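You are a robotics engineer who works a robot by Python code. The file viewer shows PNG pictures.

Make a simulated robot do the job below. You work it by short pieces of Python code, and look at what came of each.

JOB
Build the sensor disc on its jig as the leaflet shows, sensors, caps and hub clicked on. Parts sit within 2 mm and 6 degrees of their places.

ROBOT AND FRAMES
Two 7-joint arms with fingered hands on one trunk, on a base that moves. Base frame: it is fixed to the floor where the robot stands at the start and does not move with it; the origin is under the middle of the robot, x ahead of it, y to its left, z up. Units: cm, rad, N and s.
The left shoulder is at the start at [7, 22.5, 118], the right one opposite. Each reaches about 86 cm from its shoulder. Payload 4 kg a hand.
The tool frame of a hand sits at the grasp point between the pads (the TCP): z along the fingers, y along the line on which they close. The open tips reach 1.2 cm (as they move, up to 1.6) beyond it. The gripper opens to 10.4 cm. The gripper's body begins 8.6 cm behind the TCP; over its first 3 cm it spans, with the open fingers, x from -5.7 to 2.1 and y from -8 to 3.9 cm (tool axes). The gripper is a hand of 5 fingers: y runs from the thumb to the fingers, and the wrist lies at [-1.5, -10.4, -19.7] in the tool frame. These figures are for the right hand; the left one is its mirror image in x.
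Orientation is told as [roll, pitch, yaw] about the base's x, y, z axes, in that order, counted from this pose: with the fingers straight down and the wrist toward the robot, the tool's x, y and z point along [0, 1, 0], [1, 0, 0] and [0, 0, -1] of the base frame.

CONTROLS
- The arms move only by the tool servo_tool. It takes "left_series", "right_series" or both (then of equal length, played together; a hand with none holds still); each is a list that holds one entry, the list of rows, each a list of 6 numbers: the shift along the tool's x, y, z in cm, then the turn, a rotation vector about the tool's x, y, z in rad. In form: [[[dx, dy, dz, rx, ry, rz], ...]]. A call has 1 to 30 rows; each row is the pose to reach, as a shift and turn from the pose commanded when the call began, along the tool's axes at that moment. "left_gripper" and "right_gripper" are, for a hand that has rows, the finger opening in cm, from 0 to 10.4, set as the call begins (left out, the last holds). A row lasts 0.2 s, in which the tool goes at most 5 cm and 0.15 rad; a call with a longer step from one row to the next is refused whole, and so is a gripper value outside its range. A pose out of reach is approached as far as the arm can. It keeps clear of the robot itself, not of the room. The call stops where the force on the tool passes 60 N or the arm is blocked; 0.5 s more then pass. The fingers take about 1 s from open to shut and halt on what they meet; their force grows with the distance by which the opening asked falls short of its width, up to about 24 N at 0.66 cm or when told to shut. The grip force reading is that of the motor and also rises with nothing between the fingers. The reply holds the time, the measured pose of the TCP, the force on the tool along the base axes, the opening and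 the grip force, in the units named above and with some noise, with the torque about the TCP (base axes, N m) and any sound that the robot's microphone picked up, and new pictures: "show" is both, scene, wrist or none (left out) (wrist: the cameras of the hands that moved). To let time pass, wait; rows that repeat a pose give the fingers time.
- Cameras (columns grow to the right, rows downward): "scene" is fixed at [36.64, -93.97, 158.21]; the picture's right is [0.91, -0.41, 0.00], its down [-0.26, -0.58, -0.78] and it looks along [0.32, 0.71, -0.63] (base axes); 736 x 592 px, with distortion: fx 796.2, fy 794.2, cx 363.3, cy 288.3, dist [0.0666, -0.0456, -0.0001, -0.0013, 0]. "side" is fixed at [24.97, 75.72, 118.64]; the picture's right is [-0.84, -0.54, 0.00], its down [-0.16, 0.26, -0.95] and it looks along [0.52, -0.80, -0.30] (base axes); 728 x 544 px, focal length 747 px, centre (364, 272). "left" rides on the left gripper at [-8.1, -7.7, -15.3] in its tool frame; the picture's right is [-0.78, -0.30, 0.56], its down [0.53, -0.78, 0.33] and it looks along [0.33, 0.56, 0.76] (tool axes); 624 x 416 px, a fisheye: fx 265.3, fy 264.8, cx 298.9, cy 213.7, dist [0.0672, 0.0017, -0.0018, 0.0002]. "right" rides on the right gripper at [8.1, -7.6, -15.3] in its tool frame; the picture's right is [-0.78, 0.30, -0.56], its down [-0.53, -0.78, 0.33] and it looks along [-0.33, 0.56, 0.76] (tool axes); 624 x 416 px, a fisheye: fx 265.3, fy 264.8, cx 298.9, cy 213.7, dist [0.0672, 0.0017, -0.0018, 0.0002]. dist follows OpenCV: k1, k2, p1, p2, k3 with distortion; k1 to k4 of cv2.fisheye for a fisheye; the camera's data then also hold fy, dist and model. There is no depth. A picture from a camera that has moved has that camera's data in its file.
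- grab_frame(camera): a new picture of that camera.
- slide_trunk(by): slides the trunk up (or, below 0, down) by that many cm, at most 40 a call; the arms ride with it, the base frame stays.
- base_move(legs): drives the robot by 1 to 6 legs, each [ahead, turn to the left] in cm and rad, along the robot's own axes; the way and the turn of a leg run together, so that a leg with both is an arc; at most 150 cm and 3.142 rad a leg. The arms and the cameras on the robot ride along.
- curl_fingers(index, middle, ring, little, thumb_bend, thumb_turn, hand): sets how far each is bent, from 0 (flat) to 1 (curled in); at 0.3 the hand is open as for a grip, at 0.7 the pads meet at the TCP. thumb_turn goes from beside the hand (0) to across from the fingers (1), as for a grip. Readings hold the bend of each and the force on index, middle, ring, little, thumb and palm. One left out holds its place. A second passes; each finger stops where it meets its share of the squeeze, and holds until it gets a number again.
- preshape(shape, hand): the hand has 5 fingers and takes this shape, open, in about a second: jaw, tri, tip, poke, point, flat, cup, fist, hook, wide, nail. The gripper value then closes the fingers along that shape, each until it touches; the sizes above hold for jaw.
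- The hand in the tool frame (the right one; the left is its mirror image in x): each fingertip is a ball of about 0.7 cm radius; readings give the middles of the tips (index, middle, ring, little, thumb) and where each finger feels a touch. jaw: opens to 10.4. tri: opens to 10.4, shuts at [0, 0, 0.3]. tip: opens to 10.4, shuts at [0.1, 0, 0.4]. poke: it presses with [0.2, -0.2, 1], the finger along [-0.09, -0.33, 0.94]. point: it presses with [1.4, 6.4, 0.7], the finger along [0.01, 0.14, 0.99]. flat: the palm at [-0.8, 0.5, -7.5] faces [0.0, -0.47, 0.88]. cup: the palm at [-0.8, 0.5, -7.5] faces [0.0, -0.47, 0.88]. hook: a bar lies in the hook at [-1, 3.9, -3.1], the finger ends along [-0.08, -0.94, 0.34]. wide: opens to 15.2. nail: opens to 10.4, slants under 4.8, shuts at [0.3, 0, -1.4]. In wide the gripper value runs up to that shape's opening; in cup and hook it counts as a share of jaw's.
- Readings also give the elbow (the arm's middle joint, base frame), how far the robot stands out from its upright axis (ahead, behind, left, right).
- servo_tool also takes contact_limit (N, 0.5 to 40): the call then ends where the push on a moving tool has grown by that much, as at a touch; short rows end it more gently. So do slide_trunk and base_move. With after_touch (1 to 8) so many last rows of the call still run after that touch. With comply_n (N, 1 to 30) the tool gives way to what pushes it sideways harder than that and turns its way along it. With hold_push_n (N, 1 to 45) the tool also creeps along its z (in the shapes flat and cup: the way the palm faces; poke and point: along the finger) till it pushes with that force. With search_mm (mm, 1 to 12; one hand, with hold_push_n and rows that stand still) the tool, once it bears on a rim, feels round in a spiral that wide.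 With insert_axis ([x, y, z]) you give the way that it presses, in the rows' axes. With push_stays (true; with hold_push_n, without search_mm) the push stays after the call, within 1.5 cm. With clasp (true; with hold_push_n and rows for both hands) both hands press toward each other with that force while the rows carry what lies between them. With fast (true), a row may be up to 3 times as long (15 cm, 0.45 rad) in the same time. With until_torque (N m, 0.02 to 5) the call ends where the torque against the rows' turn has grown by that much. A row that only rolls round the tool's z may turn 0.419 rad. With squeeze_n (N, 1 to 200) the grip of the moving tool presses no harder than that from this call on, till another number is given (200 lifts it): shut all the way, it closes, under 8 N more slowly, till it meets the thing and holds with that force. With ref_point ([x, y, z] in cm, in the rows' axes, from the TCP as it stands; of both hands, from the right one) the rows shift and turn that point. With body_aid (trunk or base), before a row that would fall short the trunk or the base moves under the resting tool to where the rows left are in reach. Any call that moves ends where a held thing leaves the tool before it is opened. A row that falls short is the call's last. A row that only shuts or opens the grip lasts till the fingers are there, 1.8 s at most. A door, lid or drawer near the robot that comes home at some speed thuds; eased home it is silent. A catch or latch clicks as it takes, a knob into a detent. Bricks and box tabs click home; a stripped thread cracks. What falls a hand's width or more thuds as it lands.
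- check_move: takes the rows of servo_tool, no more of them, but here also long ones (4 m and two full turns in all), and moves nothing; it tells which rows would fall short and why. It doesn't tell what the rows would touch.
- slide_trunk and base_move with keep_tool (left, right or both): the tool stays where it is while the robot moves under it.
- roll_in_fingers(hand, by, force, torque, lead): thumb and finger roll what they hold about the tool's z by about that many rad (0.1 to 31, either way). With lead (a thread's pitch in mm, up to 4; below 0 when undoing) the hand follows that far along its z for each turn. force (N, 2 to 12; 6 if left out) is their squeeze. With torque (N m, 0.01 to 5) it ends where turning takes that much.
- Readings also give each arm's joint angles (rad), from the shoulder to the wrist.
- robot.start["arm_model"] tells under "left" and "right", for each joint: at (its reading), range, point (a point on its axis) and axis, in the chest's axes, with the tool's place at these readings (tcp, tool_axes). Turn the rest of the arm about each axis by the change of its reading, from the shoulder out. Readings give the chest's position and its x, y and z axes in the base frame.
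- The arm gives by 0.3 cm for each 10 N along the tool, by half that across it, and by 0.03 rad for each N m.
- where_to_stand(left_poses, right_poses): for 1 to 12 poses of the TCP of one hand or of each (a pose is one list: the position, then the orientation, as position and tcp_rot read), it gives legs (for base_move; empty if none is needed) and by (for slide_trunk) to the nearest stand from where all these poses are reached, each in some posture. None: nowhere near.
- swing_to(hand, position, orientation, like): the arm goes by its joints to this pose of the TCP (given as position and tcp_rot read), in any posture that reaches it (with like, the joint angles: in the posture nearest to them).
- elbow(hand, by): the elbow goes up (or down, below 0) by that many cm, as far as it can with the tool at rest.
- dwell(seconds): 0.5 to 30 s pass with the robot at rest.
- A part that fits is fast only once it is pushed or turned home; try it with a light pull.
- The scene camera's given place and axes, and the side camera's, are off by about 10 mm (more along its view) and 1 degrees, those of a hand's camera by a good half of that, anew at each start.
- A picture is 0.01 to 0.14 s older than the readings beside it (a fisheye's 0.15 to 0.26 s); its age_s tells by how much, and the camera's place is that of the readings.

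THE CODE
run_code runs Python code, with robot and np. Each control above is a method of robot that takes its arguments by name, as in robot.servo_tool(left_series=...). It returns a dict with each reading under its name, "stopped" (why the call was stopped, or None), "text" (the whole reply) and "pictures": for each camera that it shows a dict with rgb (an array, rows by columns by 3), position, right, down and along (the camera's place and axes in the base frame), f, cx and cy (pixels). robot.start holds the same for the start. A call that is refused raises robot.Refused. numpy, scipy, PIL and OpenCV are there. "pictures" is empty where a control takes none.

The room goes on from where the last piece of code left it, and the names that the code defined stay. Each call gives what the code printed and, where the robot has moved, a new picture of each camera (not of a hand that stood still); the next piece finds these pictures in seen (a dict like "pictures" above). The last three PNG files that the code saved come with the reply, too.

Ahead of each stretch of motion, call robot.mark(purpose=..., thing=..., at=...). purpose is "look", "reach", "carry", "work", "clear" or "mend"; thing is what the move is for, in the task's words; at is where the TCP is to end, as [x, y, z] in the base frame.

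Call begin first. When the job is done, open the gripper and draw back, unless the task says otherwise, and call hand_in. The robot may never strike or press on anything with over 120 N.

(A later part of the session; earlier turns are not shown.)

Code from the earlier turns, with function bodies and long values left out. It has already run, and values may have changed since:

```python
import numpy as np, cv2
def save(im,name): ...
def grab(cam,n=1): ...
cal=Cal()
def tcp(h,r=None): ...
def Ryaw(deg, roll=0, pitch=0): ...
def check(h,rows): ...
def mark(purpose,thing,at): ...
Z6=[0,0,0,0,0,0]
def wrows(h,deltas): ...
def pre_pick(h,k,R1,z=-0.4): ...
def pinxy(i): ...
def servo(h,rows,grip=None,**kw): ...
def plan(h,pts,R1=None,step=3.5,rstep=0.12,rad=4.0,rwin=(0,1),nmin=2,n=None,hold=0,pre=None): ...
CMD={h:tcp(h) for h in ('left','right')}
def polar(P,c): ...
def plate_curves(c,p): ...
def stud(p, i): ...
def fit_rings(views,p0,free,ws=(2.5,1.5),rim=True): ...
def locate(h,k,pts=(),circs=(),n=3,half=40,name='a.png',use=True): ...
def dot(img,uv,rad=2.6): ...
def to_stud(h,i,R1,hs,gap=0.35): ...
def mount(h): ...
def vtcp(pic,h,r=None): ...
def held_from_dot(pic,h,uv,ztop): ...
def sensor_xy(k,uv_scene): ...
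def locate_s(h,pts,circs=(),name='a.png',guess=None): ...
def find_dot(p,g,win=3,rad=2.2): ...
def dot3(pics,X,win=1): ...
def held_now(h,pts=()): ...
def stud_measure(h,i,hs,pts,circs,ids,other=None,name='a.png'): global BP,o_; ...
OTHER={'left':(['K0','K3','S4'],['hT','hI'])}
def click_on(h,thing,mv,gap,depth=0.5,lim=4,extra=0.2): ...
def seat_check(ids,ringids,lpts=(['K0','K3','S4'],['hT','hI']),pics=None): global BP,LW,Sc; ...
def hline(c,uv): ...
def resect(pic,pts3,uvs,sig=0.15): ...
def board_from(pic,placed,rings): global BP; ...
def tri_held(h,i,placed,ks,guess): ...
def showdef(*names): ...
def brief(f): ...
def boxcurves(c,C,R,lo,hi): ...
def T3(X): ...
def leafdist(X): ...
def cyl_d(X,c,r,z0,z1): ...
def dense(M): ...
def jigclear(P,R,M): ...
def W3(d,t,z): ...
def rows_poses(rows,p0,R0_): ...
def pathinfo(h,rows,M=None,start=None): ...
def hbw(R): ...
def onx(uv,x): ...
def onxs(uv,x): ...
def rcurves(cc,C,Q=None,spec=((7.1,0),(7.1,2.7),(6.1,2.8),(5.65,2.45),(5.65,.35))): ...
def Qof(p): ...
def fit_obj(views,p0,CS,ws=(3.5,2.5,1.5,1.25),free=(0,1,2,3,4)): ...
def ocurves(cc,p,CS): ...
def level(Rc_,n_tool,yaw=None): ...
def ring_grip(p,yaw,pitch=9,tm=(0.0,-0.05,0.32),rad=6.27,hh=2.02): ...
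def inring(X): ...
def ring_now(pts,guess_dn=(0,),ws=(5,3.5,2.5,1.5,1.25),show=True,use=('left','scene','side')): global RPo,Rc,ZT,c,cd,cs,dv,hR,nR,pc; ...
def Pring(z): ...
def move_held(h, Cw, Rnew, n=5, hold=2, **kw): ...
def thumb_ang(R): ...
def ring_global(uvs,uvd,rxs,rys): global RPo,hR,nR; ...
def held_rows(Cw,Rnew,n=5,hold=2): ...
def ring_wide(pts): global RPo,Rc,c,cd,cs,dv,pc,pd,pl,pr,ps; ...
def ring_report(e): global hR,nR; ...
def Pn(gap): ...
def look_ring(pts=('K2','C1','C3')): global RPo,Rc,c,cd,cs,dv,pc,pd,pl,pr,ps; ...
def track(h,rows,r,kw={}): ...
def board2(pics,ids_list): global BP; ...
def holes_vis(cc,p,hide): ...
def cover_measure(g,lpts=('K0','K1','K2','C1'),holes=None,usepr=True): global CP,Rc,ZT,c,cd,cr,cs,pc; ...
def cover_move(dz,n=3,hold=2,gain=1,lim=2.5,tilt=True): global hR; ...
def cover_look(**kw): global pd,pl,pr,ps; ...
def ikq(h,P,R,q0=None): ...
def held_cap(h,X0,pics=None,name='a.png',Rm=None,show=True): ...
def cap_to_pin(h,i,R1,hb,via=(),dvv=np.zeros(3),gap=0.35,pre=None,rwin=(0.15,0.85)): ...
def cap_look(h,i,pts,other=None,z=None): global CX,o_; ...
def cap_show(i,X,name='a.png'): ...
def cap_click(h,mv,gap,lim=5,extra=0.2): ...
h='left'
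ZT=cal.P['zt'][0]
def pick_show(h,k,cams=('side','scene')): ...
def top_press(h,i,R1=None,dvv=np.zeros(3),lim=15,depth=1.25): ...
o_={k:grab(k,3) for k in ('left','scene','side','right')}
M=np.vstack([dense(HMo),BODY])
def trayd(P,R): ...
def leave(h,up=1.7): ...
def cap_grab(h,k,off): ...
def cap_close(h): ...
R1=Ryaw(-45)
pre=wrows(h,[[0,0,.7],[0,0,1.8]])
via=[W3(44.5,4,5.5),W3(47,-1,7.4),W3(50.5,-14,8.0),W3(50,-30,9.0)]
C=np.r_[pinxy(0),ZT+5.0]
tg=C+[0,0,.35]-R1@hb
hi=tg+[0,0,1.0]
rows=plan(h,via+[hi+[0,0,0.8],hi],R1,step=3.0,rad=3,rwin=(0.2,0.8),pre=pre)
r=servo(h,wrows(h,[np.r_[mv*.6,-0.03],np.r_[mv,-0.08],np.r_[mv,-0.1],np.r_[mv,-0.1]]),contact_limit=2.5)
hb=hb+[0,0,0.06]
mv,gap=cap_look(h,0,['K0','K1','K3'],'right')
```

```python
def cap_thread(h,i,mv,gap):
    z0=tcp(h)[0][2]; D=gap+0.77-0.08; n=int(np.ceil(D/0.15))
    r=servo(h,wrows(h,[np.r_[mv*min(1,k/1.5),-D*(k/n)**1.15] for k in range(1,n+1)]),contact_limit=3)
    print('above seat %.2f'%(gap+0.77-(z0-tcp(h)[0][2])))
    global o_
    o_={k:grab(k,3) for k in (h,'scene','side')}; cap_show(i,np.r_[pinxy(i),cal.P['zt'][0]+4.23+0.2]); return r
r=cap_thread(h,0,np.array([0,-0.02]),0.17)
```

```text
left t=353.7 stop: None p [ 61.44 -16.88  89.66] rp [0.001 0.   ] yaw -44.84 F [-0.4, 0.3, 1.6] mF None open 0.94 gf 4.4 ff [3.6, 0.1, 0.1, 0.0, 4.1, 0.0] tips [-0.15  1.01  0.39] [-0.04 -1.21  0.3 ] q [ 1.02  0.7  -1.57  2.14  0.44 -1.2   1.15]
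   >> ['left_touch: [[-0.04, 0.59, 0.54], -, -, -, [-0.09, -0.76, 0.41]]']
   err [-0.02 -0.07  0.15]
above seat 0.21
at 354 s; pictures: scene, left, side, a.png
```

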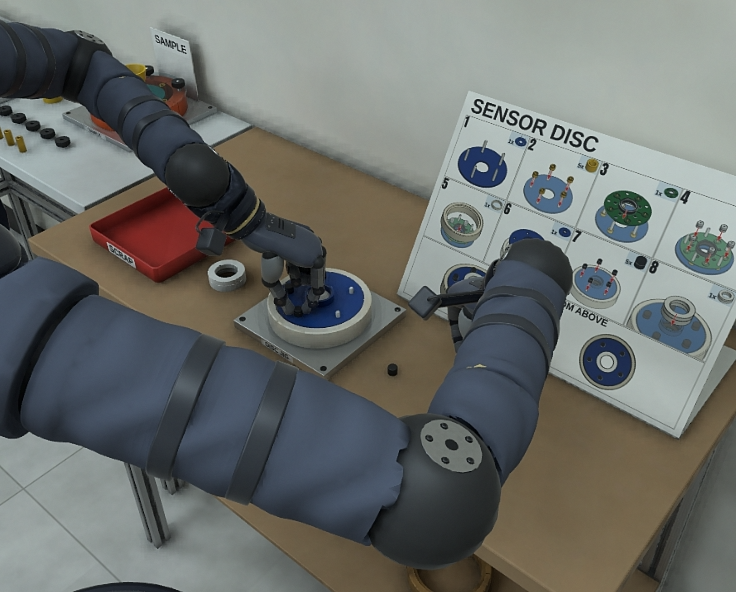

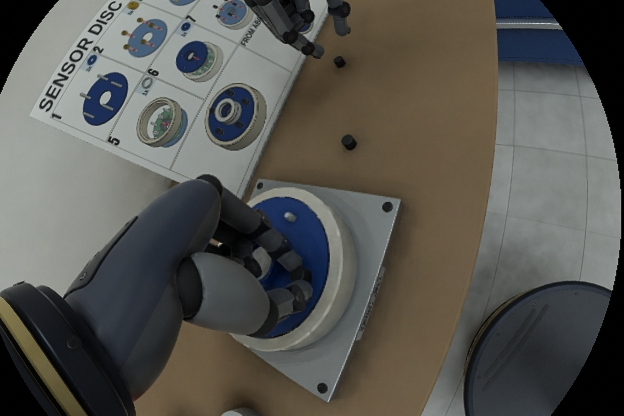

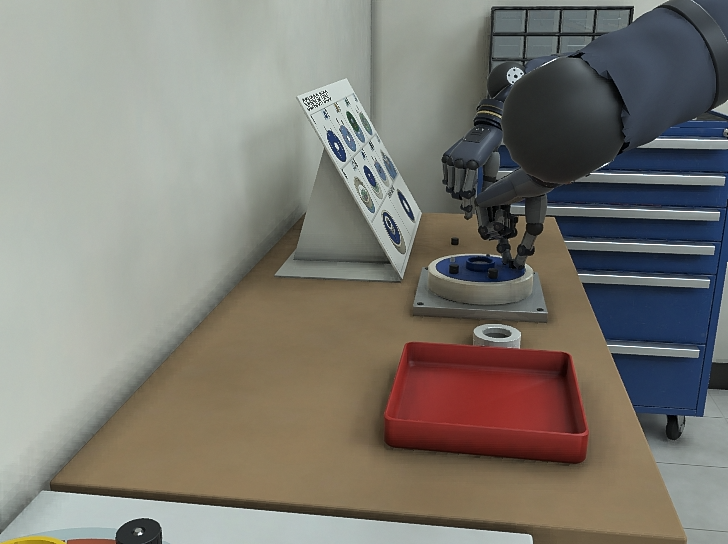

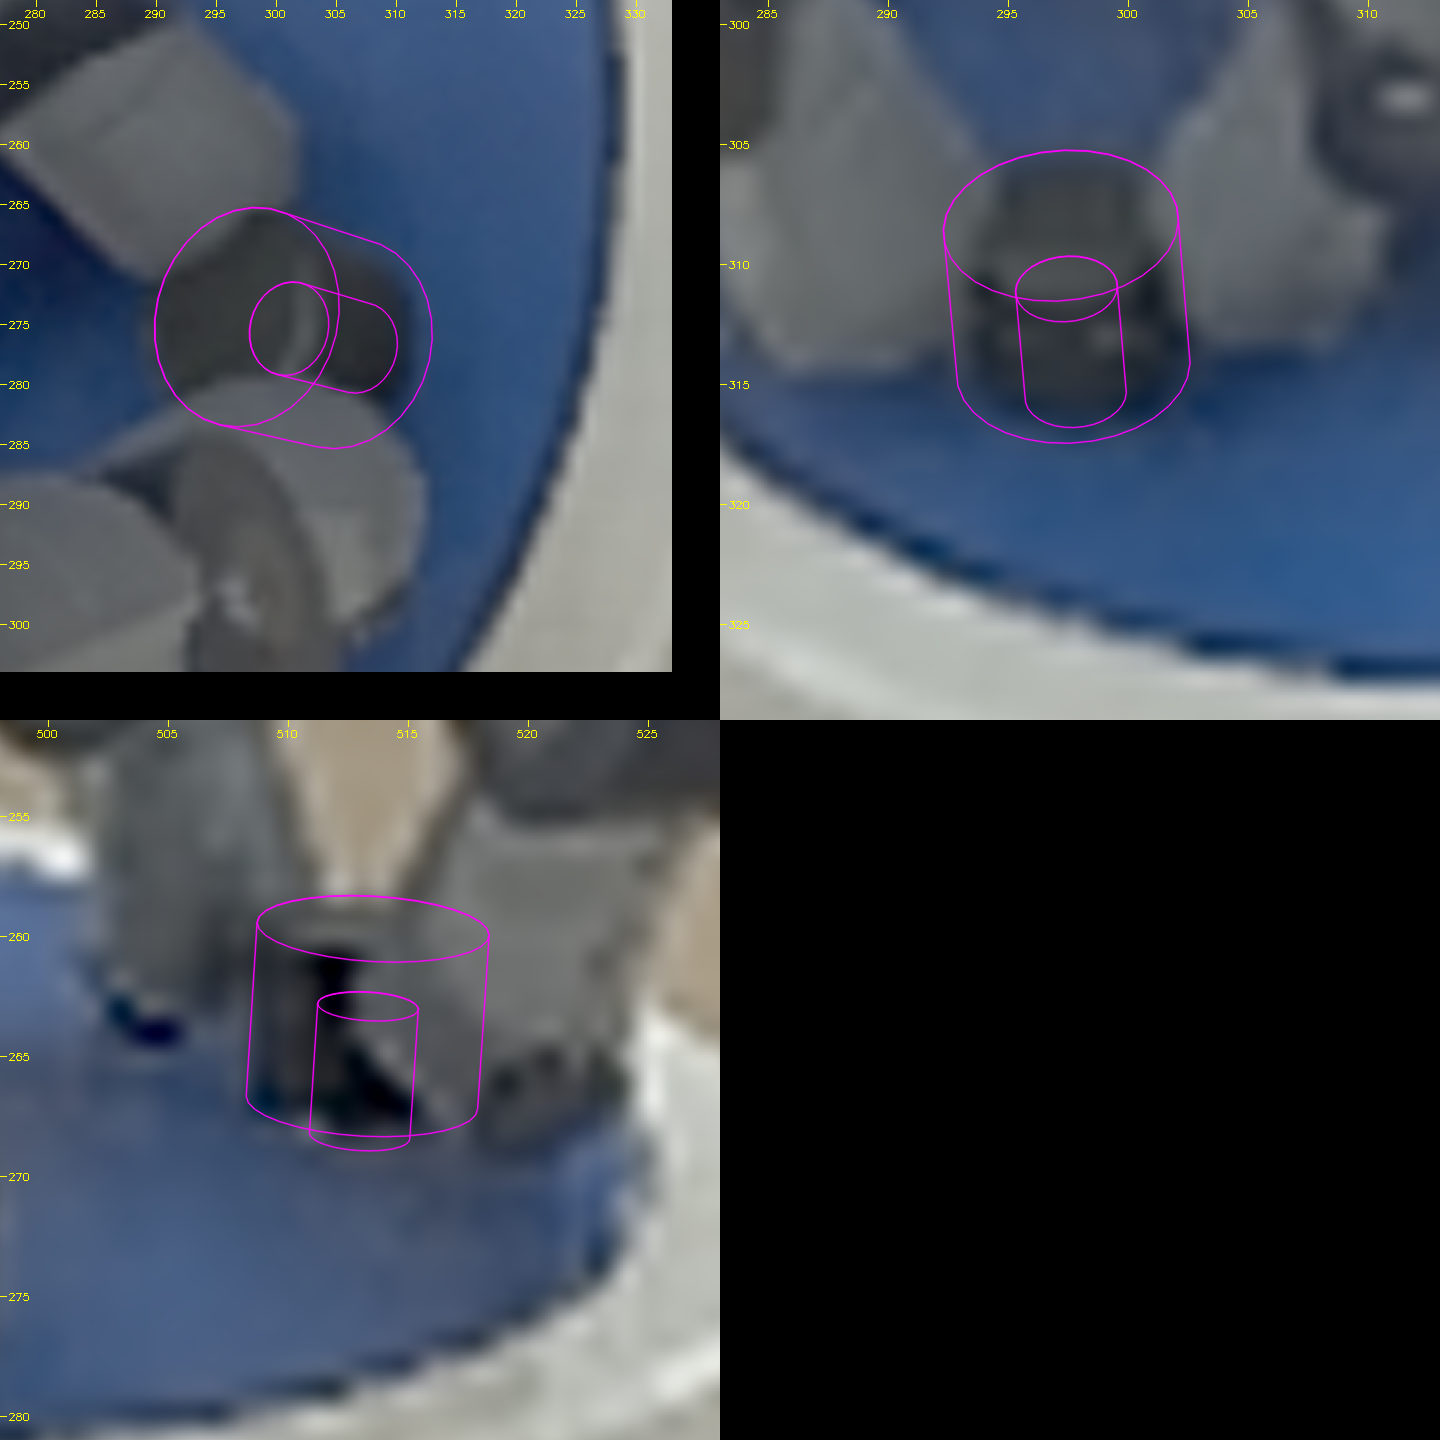

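```python
def top_press2(h,hb,lim=15,depth=1.25,up=1.33):
    R=tcp(h)[1]; e=R@np.r_[hb[:2]*0.7,0]; e[2]=0
    mark('work','cap',tcp(h)[0]+e+[0,0,up-0.55])
    r=servo(h,[Z6]+wrows(h,[e*.3+[0,0,up*.35],e*.8+[0,0,up*.8],e+[0,0,up]]),grip=1.7)
    if r['stopped']: return r
    print('nails over table %.2f'%(tcp(h)[0][2]-1.1-ZT))
    r=servo(h,[Z6]+wrows(h,[[0,0,-z] for z in np.r_[0.15,np.linspace(0.35,depth,6)]]),grip=0,squeeze_n=10,contact_limit=lim)
    print('SNAP' if 'heard' in r['text'] else 'no snap','tips over table %.2f'%(tcp(h)[0][2]-1.1-ZT)); return r
r=top_press2(h,hb)
o_={k:grab(k,3) for k in ('left','scene','side','right')}
cap_show(0,np.r_[pinxy(0),ZT+4.23])
```

```text
left t=355.6 stop: None p [ 61.31 -16.69  90.94] rp [0.001 0.001] yaw -44.84 F [-0.3, -0.5, -0.9] mF None open 1.6 gf 0.0 ff [0.0, 0.0, 0.1, 0.0, 0.0, 0.0] tips [-0.05  1.48  0.41] [ 0.05 -1.63  0.37] q [ 1.05  0.7  -1.57  2.17  0.47 -1.22  1.16]
   err [0.01 0.19 0.07]
nails over table 5.73
left t=358.1 stop: None p [ 61.27 -17.01  90.27] rp [-0.002 -0.006] yaw -44.89 F [-0.5, -0.5, 11.4] mF None open 0.01 gf 10.0 ff [8.9, 0.0, 0.0, 0.0, 11.0, 0.0] tips [-0.2   0.31  0.44] [ 0.07 -0.78  0.32] q [ 1.04  0.7  -1.57  2.15  0.45 -1.21  1.17]
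   >> ['left_touch: [[-0.09, -0.01, 0.58], -, -, -, [-0.02, -0.51, 0.68]]', 'heard: snap']
   err [-0.03 -0.17  0.64]
SNAP tips over table 5.06
at 358 s; pictures: scene, left, side, a.png
```

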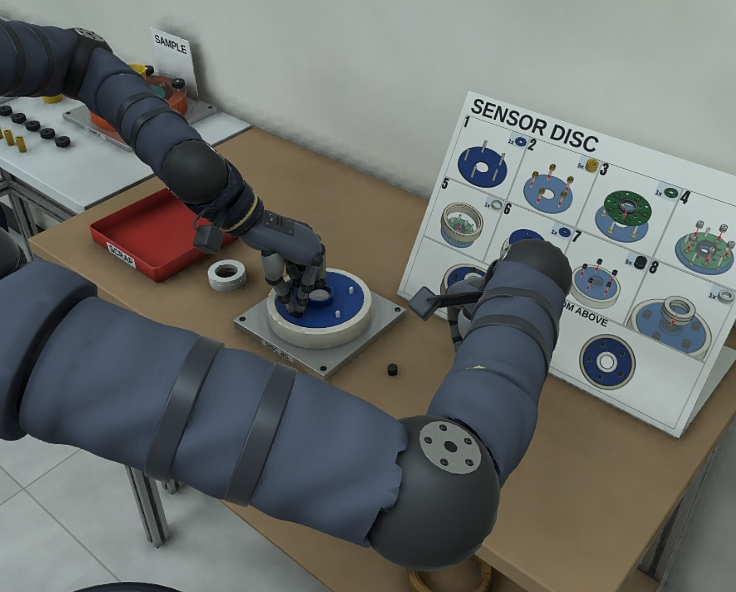

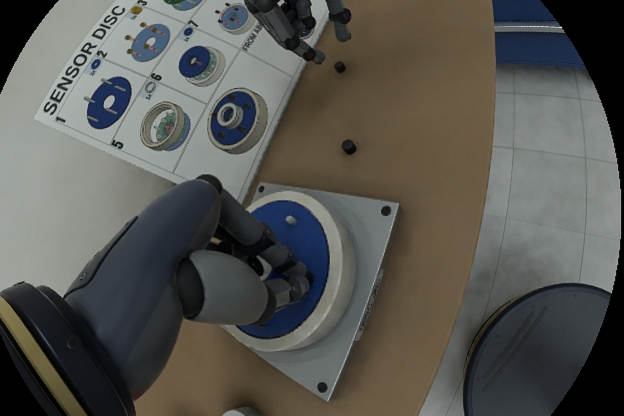

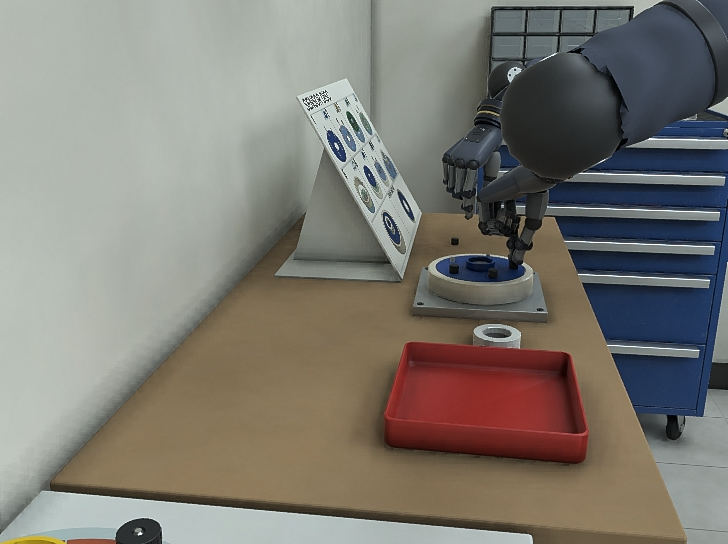

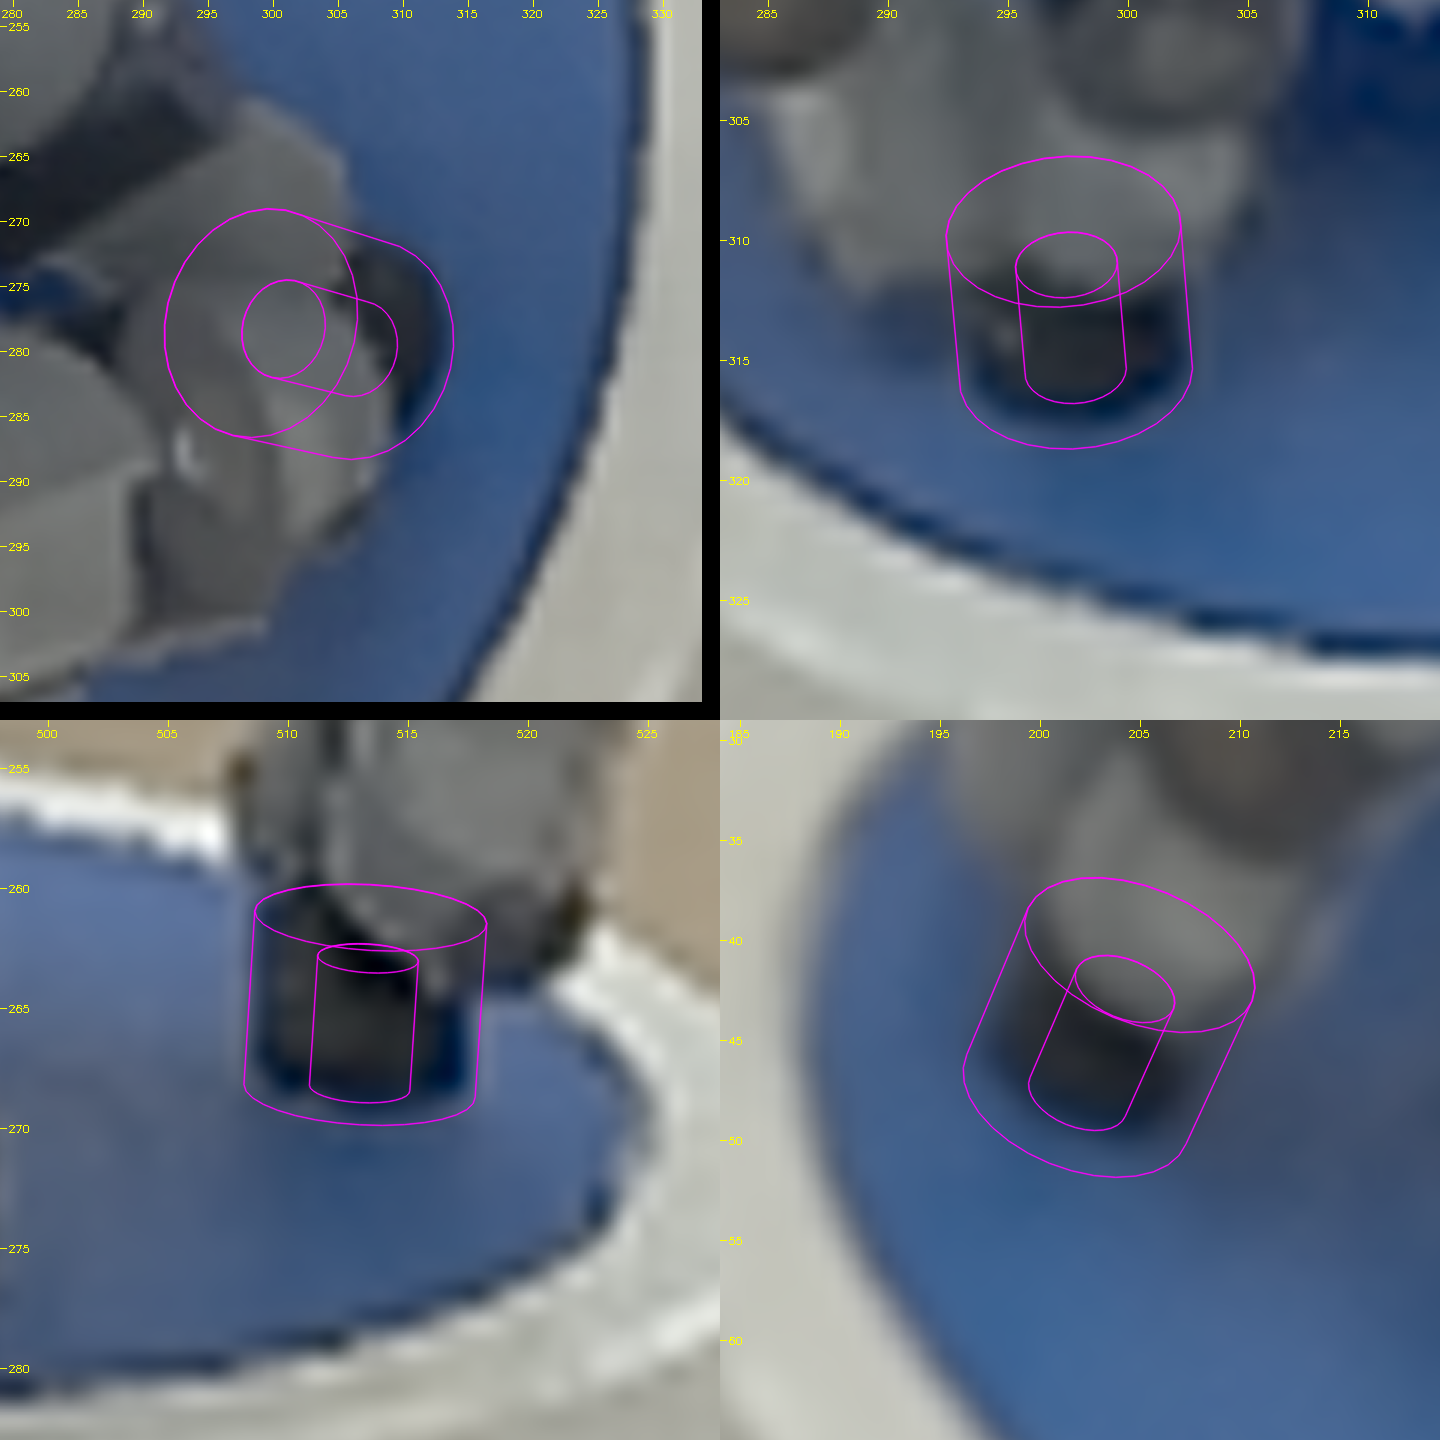

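```python
h='left'; print([k for k in cal.P if not k.startswith('v')], T3(np.r_[cal.P['hub'],0]) if 'hub' in cal.P else None)
leave(h,2.0)
Rh=Ryaw(-32); tg=np.r_[cal.P['hub'][:2],ZT+4.2]
mark('reach','hub',tg)
r=robot.preshape(shape='tri',hand='left'); LAST=r; print(r['left_fingertips'],r['stopped'])
rows=plan(h,[W3(50,-30,8.0),tg+[0,0,2],tg],Rh,step=3.2,rad=4,rwin=(0,0.8),hold=2)
print(check(h,rows))
r=servo(h,rows,grip=7.0); print(r['left_fingertips'])
```

```text
['cam_scene', 'cam_side', 'cam_left', 'cam_right', 'zt', 'zk', 'Y1', 'Y2', 'Y3', 'Y4', 'Y5', 'S1', 'S2', 'S3', 'S4', 'S5', 'C1', 'C2', 'C3', 'C4', 'C5', 'K0', 'K1', 'K2', 'K3', 'J', 'ring', 'cover', 'board', 'hub', 'bF', 'bN', 'rT', 'cF', 'cN', 'gF', 'gN', 'gC', 'hT', 'hI'] [[ 51.03  -23.612   0.   ]]
left t=359.0 stop: None p [ 61.21 -16.98  92.33] rp [0.001 0.   ] yaw -44.89 F [-0.7, 0.5, 0.7] mF None open 0.01 gf 10.1 ff [0.1, 0.0, 0.1, 0.0, 0.0, 0.0] tips [-0.19  0.4   0.38] [ 0.25 -0.53  0.32] q [ 1.07  0.7  -1.54  2.19  0.5  -1.25  1.16]
   err [-0.1  -0.13  0.06]
[[-0.76, 5.53, 0.32], [0.92, 5.45, 0.37], [2.38, -0.74, -5.63], [3.6, -0.8, -6.33], [-0.04, -5.72, 0.19]] None
every row is in reach
left fingertips at the last pose, as now bent (base frame): [[61.7, -1.5, 88.0], [61.9, 0.2, 88.0], [55.9, 2.5, 94.0], [55.9, 3.7, 94.7], [50.5, 0.8, 88.2]]
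left t=362.2 stop: None p [56.39  0.08 88.32] rp [-0.002  0.002] yaw -32.29 F [-0.7, 0.6, 0.3] mF [-0.31, -0.17, -0.33] open 6.97 gf 0.0 ff [0.0, 0.0, 0.0, 0.0, 0.0, 0.0] tips [-0.9   4.16  0.37] [ 0.02 -4.36  0.26] q [ 0.92  1.24 -1.58  2.31  0.33 -0.96  1.24]
   err [0.16 0.07 0.01]
[[-0.9, 4.16, 0.37], [0.88, 4.37, 0.4], [2.51, -0.78, -5.63], [3.59, -0.79, -6.29], [0.02, -4.36, 0.26]]
at 362 s; pictures: scene, left, side
```

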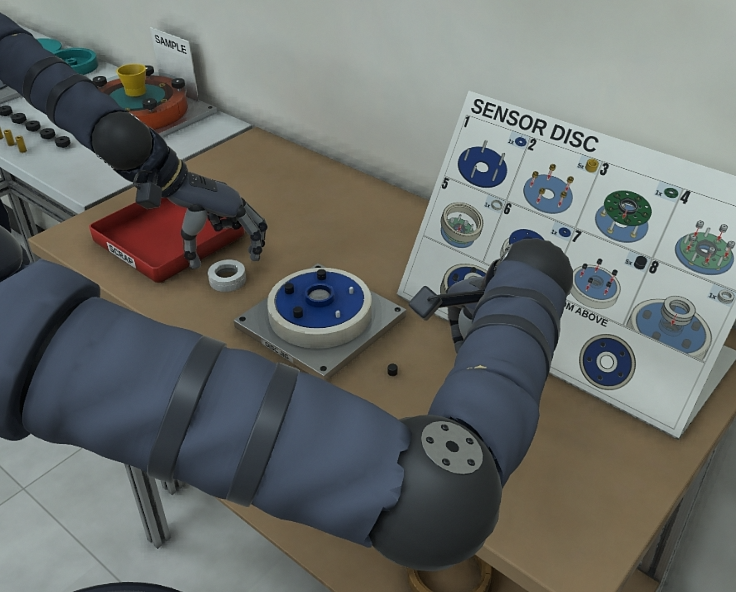

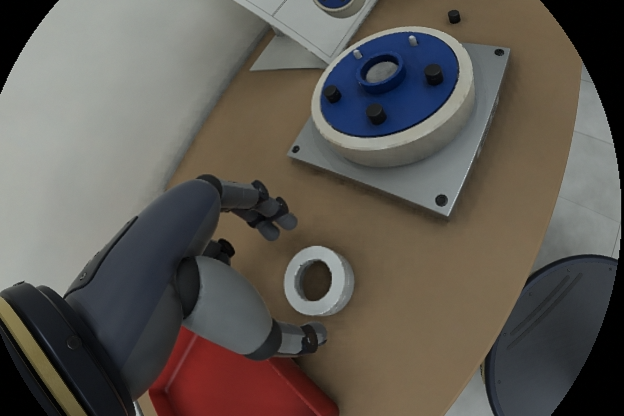

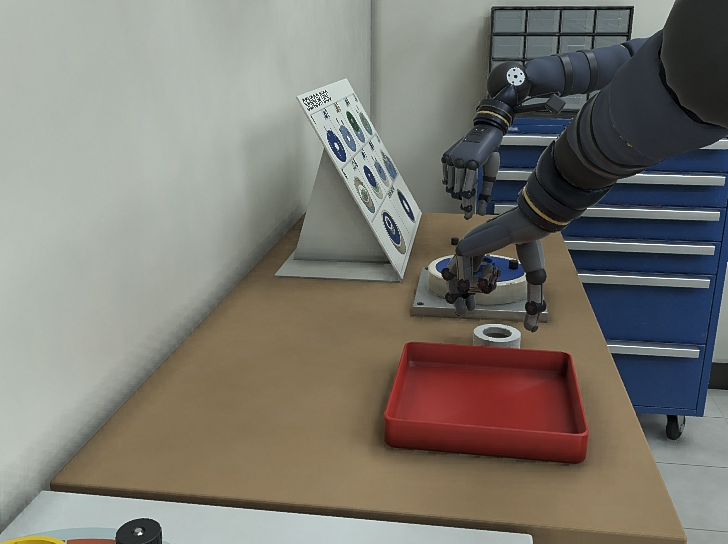

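```python
h='right'; print(CMD[h][0],tcp(h)[0])
CMD[h]=(tcp(h)[0].copy(),CMD[h][1]); R2=Ryaw(50); tg=pre_pick(h,'C2',R2,2.6)
Mr=M*[-1,1,1,1]
def leafr(P,R): return round(float((leafdist(P+Mr[:,:3]@R.T)-Mr[:,3]).min()),1)
print('leaf at pick',leafr(pre_pick(h,'C2',R2,1.1),R2),'at pin2',leafr(np.r_[pinxy(2),ZT+5.4],R2))
rows=plan(h,[tg+[0,0,1.8],tg],R2,step=2.5,rad=2,hold=2); print(check(h,rows))
mark('reach','cap',tg)
r=servo(h,rows,grip=2.3)
if not r['stopped']: off=locate(h,'C2',['K1','K2','C1'])
```

```text
[ 75.899 -35.422  90.942] [ 75.88 -35.63  90.84]
leaf at pick 4.0 at pin2 6.5
every row is in reach
right fingertips at the last pose, as now bent (base frame): [[80.6, -35.5, 86.4], [80.9, -37.8, 91.5], [82.3, -38.4, 92.4], [83.4, -38.9, 93.0], [79.6, -39.0, 86.5]]
right t=363.5 stop: None p [ 80.1  -36.95  86.78] rp [0.    0.001] yaw 49.99 F [0.1, -0.4, 0.1] mF [0.22, 0.3, -0.29] open 2.03 gf 0.0 ff [0.0, 0.0, 0.0, 0.1, 0.0, 0.1] tips [0.04 1.81 0.47] [-0.01 -2.01  0.24] q [ 1.08  0.64 -1.34  1.21  1.72 -0.89 -0.88]
   err [-0.11  0.31  0.05]
98 right [-0.001 -0.     0.001  0.001 -0.093 -0.029] K1(-0.2,-0.0) K2(0.2,0.2) C1(-0.2,0.2) C2(0.0,0.2) 
C2 in tool [-0.075 -0.194  2.192] fit 2.7 tips mid [ 0.015 -0.1    0.355]
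at 364 s; pictures: scene, right, side, a.png
```

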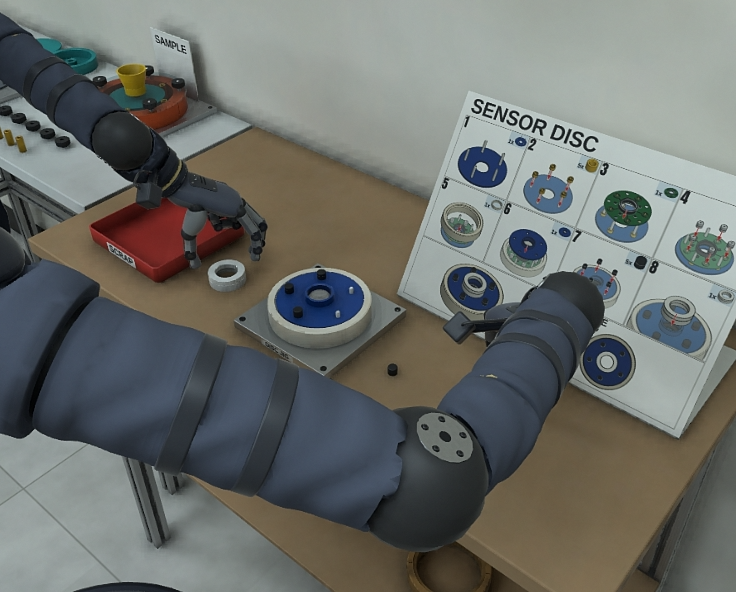

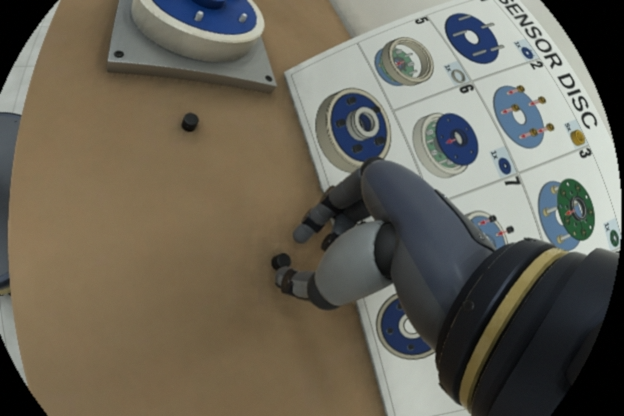

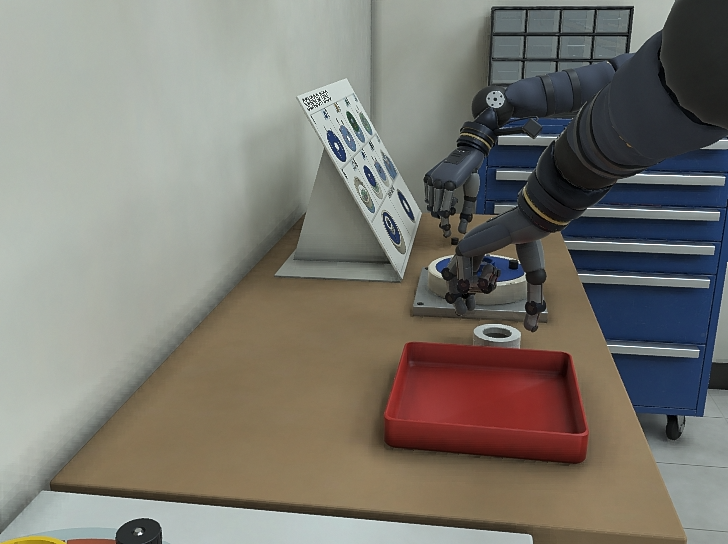

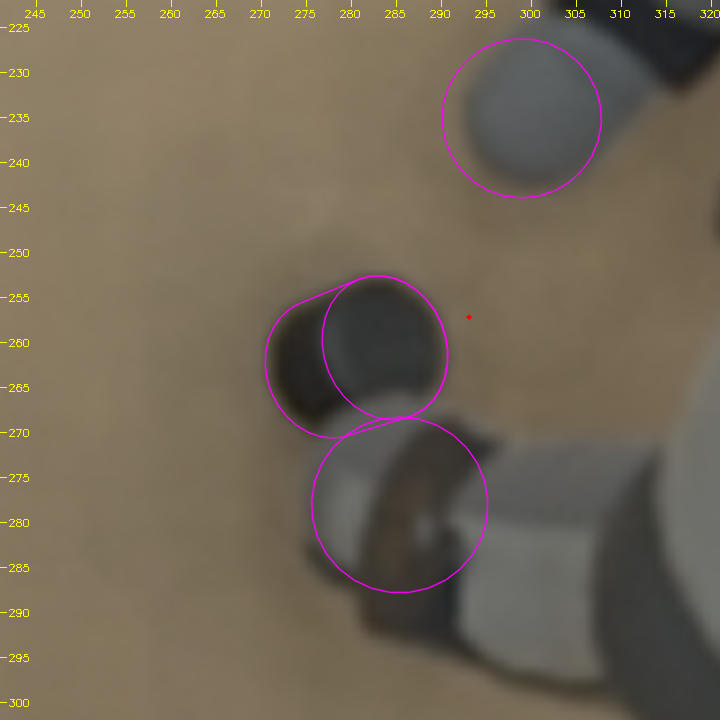

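```python
r=cap_grab(h,'C2',off)
```

```text
[ 0.099 -0.168 -1.642]
right t=365.1 stop: stopped in row 5 (right hand): the force on the tool changed by as much as was asked; the commanded pose now lies on the row's line, as far along as the tool got p [ 80.14 -37.22  85.26] rp [-0.002  0.001] yaw 49.99 F [-0.1, 0.2, 0.5] mF None open 2.14 gf 0.1 ff [0.5, 0.0, 0.0, 0.1, 0.1, 0.0] tips [0.04 1.81 0.47] [-0.01 -2.01  0.24] q [ 1.05  0.62 -1.33  1.17  1.72 -0.88 -0.92]
   >> ['right_touch: [[0.32, 2.06, 1.3], -, -, -, -]', "stopped in row 5 (right hand): the force on the tool changed by as much as was asked; the commanded pose now lies on the row's line, as far along as the tool got"]
tips over table [0.69  0.921] cap in tool [ 0.145 -0.123  0.31 ]
at 365 s; pictures: scene, right, side, a.png
```

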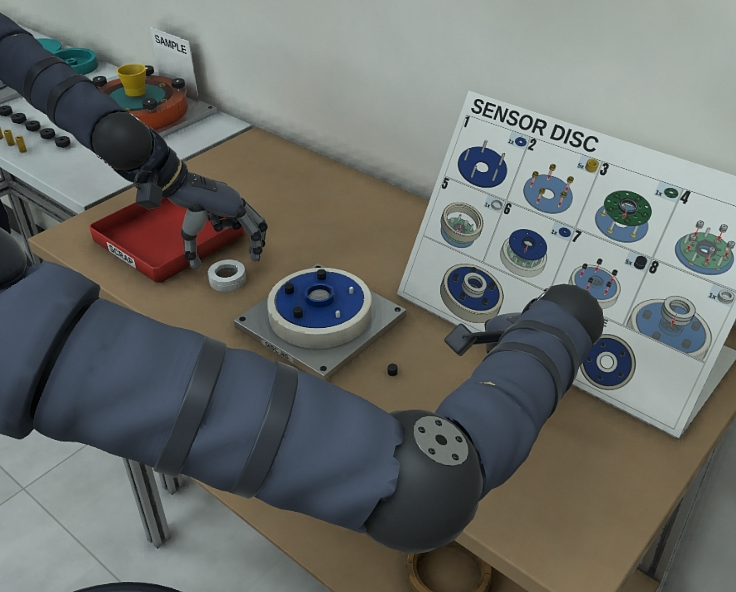

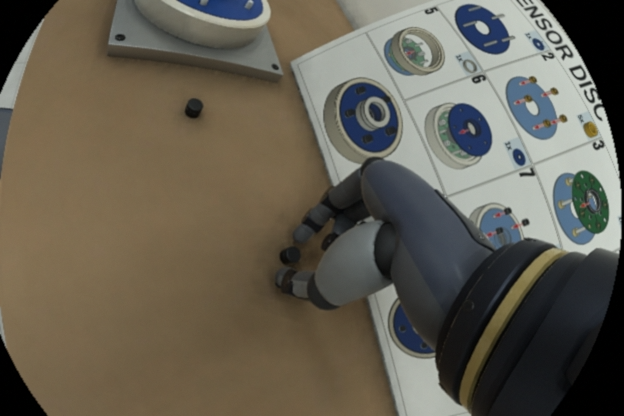

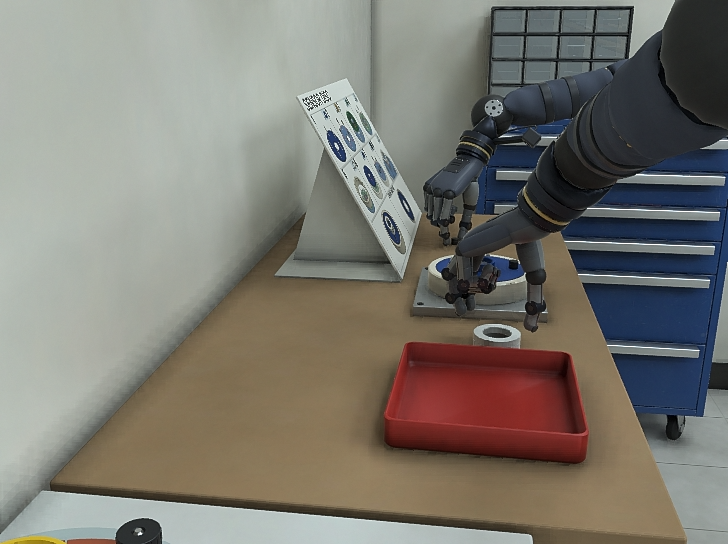

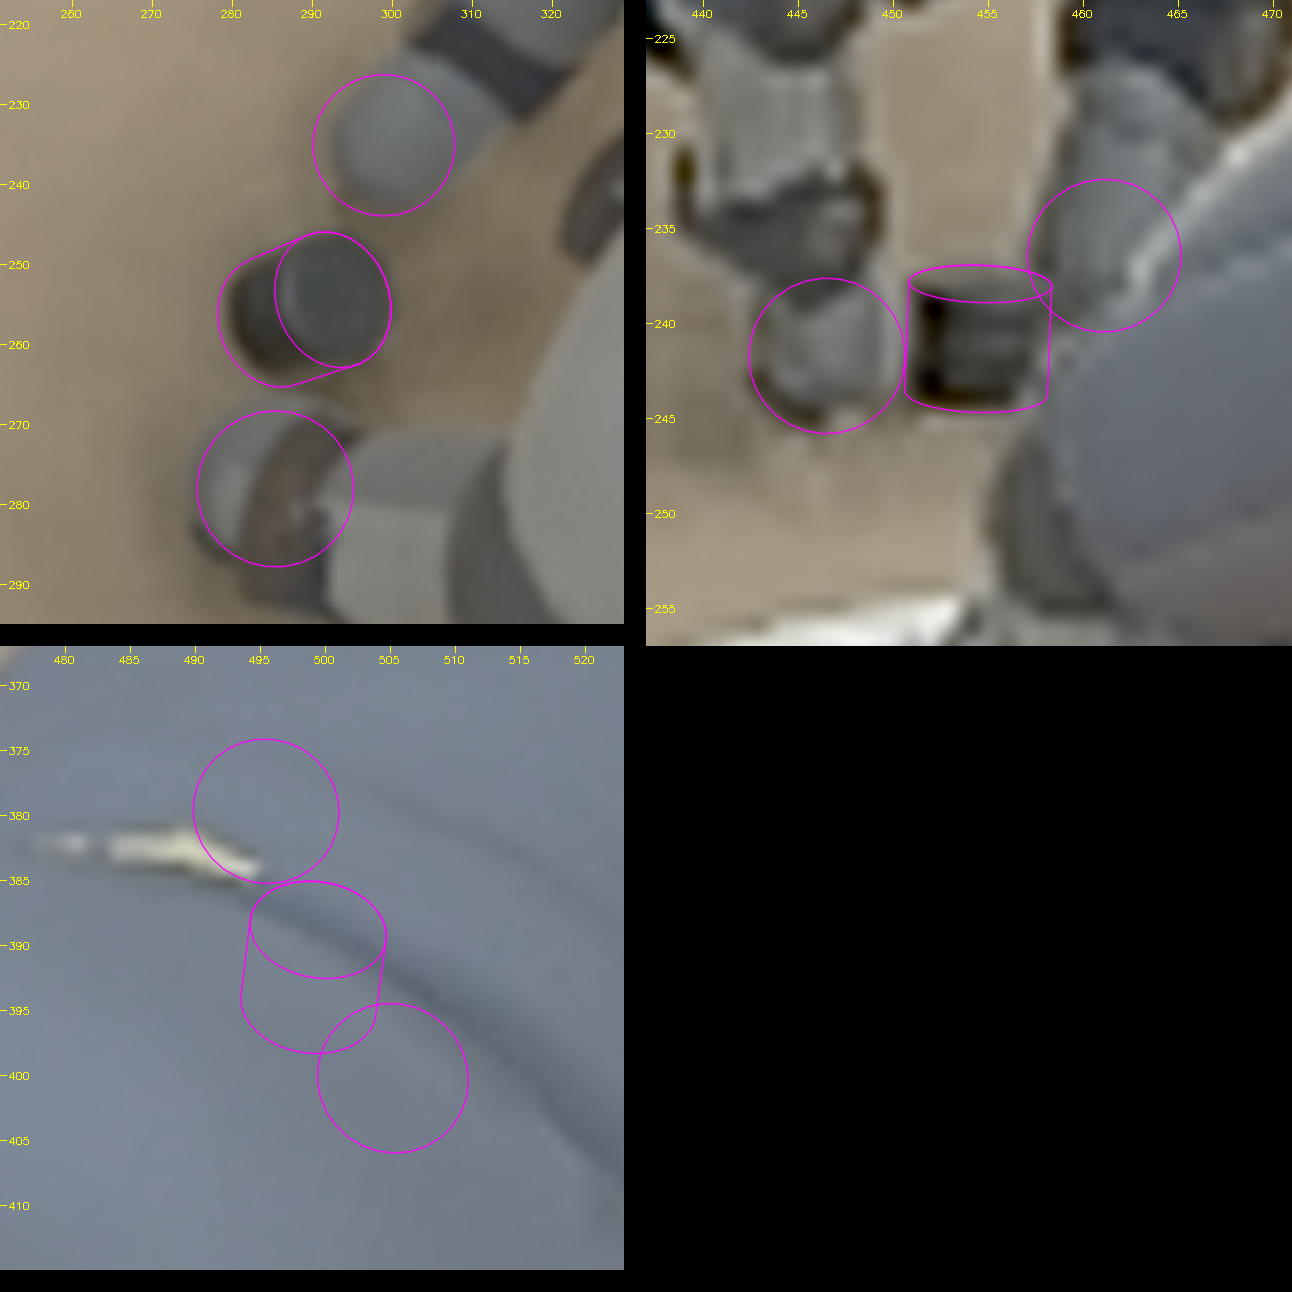

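```python
hb=cap_close(h)
R1=Ryaw(50); pre=wrows(h,[[0,0,.7],[0,0,1.8]])
via=[W3(57,-64,5.8),W3(56.8,-53,8.6)]
C=np.r_[pinxy(2),ZT+5.0]; tg=C+[0,0,.35]-R1@hb; hi=tg+[0,0,1.0]
rows=plan(h,via+[hi+[0,0,0.8],hi],R1,step=3.0,rad=3,rwin=(0.2,0.8),pre=pre)
print([leafr(P,R) for P,R in rows_poses(rows,*CMD[h])]); print(T3(np.array([P for P,R in rows_poses(rows,*CMD[h])]))-[0,0,ZT]); print(check(h,rows))
```

```text
right t=366.4 stop: None p [ 80.17 -37.21  85.22] rp [-0.002  0.001] yaw 49.99 F [0.5, 0.8, 2.0] mF [0.14, -0.04, 2.38] open 0.9 gf 3.6 ff [8.3, 0.1, 0.1, 0.0, 7.1, 0.1] tips [0.04 1.11 0.41] [-0.01 -1.21  0.25] q [ 1.05  0.62 -1.33  1.17  1.72 -0.88 -0.92]
   >> ['right_touch: [[0.23, 0.73, 0.52], -, -, -, [0.07, -0.53, 0.5]]']
right t=367.3 stop: None p [ 80.17 -37.21  85.22] rp [-0.002  0.001] yaw 49.99 F [0.4, 0.3, 2.5] mF [0.25, -0.1, 2.27] open 0.87 gf 6.7 ff [8.8, 0.0, 0.0, 0.1, 8.2, 0.1] tips [0.04 1.11 0.41] [-0.01 -1.21  0.25] q [ 1.05  0.62 -1.33  1.17  1.72 -0.88 -0.92]
   >> ['right_touch: [[0.16, 0.74, 0.56], -, -, -, [0.12, -0.6, 0.42]]']
   err [0.03 0.01 0.17]
cap bottom in tool [ 0.195 -0.013  1.125] fit 5.1
[4.3, 4.9, 5.3, 5.9, 6.5, 6.9, 7.3, 7.7, 7.9, 8.0, 7.9, 7.9, 7.7, 7.4]
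[[ 57.091 -67.442   1.639]
 [ 57.091 -67.442   2.739]
 [ 57.065 -66.468   3.606]
 [ 57.031 -65.121   4.692]
 [ 56.99  -63.295   5.752]
 [ 56.946 -61.01    6.561]
 [ 56.899 -58.443   7.215]
 [ 56.85  -55.764   7.894]
 [ 56.826 -53.046   8.381]
 [ 56.842 -50.401   8.508]
 [ 56.881 -47.975   8.433]
 [ 56.915 -45.861   8.359]
 [ 56.942 -44.139   8.188]
 [ 56.957 -43.252   7.475]]
every row is in reach
right fingertips at the last pose, as now bent (base frame): [[70.1, -14.3, 91.3], [70.8, -15.8, 97.5], [72.2, -16.6, 98.2], [73.3, -16.9, 98.7], [69.6, -16.6, 91.4]]
at 367 s; pictures: scene, right, side, a.png
```

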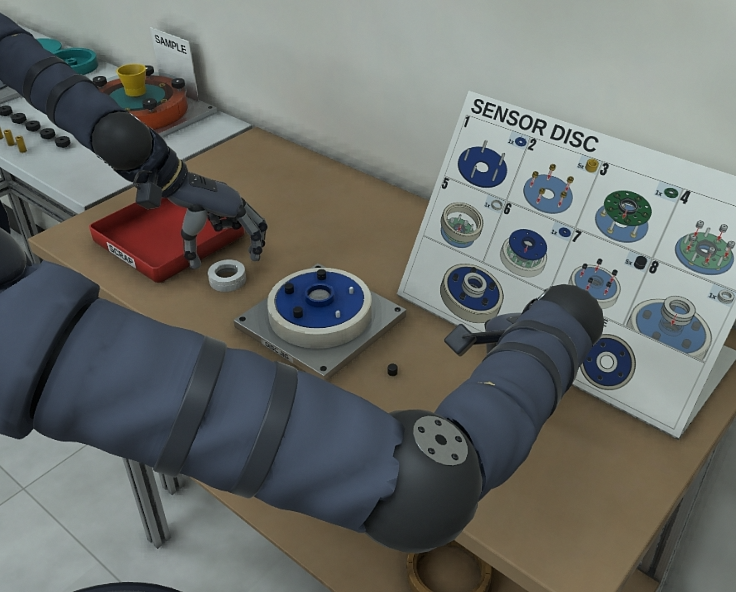

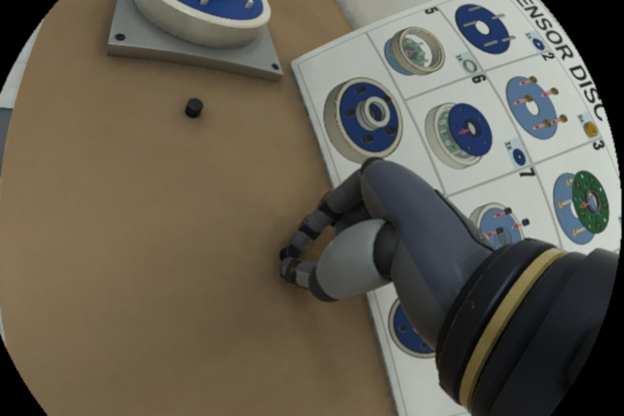

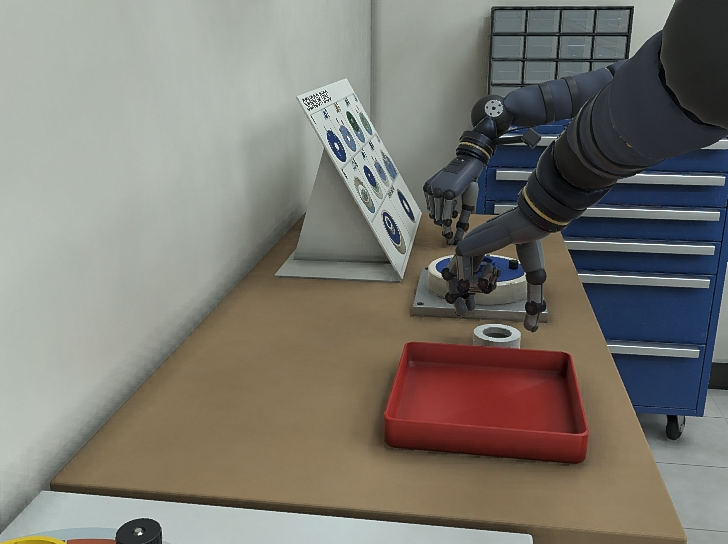

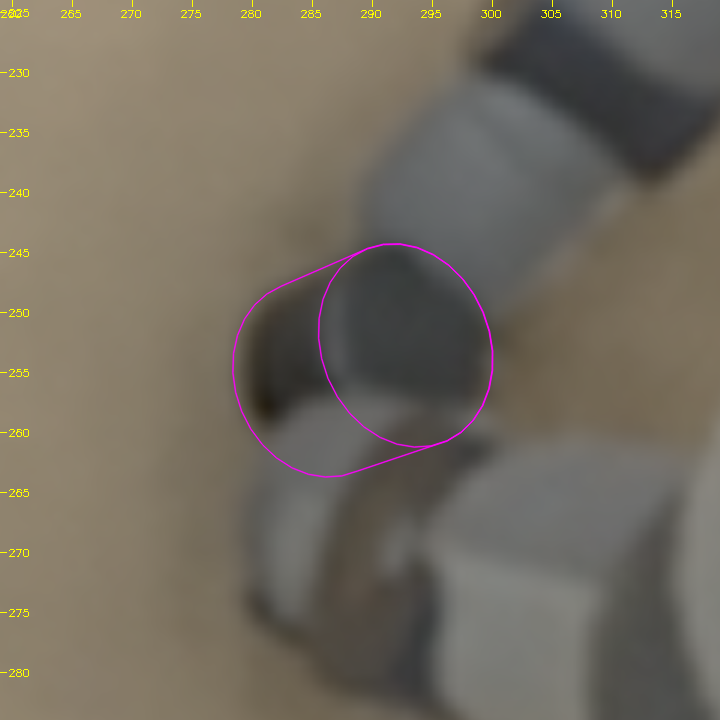

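```python
OTHER['left']=(['K0','K3'],[])
r=cap_to_pin(h,2,R1,hb,via=via,dvv=np.zeros(3),gap=0.35,pre=pre,rwin=(0.2,0.8))
if not r['stopped']: mv,gap=cap_look(h,2,['K0','K1'],'left')
save(o_['right']['rgb'],'b.png')
```

```text
right t=370.6 stop: None p [ 70.04 -15.39  91.56] rp [0.001 0.005] yaw 49.99 F [0.4, 0.1, -0.8] mF None open 0.67 gf 3.8 ff [3.7, 0.1, 0.0, 0.0, 3.7, 0.0] tips [0.04 1.11 0.41] [-0.01 -1.21  0.25] q [ 1.18  0.34 -1.48  1.52  1.24 -0.86 -0.05]
   >> ['right_touch: [[0.14, 0.62, 0.49], -, -, -, [0.17, -0.58, 0.33]]']
   err [ 0.18 -0.07 -0.04]
right t=371.8 stop: None p [ 69.81 -15.27  90.63] rp [0.    0.002] yaw 50.05 F [0.0, -0.2, 0.6] mF [0.14, -0.09, -0.24] open 0.67 gf 3.4 ff [3.7, 0.0, 0.0, 0.0, 3.7, 0.1] tips [0.04 1.11 0.41] [-0.01 -1.21  0.25] q [ 1.16  0.34 -1.49  1.51  1.22 -0.85 -0.06]
   >> ['right_touch: [[0.2, 0.62, 0.49], -, -, -, [0.16, -0.59, 0.42]]']
   err [ 0.1 -0.   0. ]
101 right [-0.001 -0.001  0.001  0.054 -0.043 -0.011] K0(0.1,1.0) K1(0.1,0.1) 
102 left [ 0.001 -0.001 -0.     0.004  0.05   0.024] K0(-0.0,0.1) K3(-0.2,-0.1) 
cap in tool [0.29  0.003 1.125] move [ 0.143 -0.095] gap 0.47 fit 6.0 dv [-0.009  0.002  0.089]
at 372 s; pictures: scene, right, side, a.png, b.png
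```

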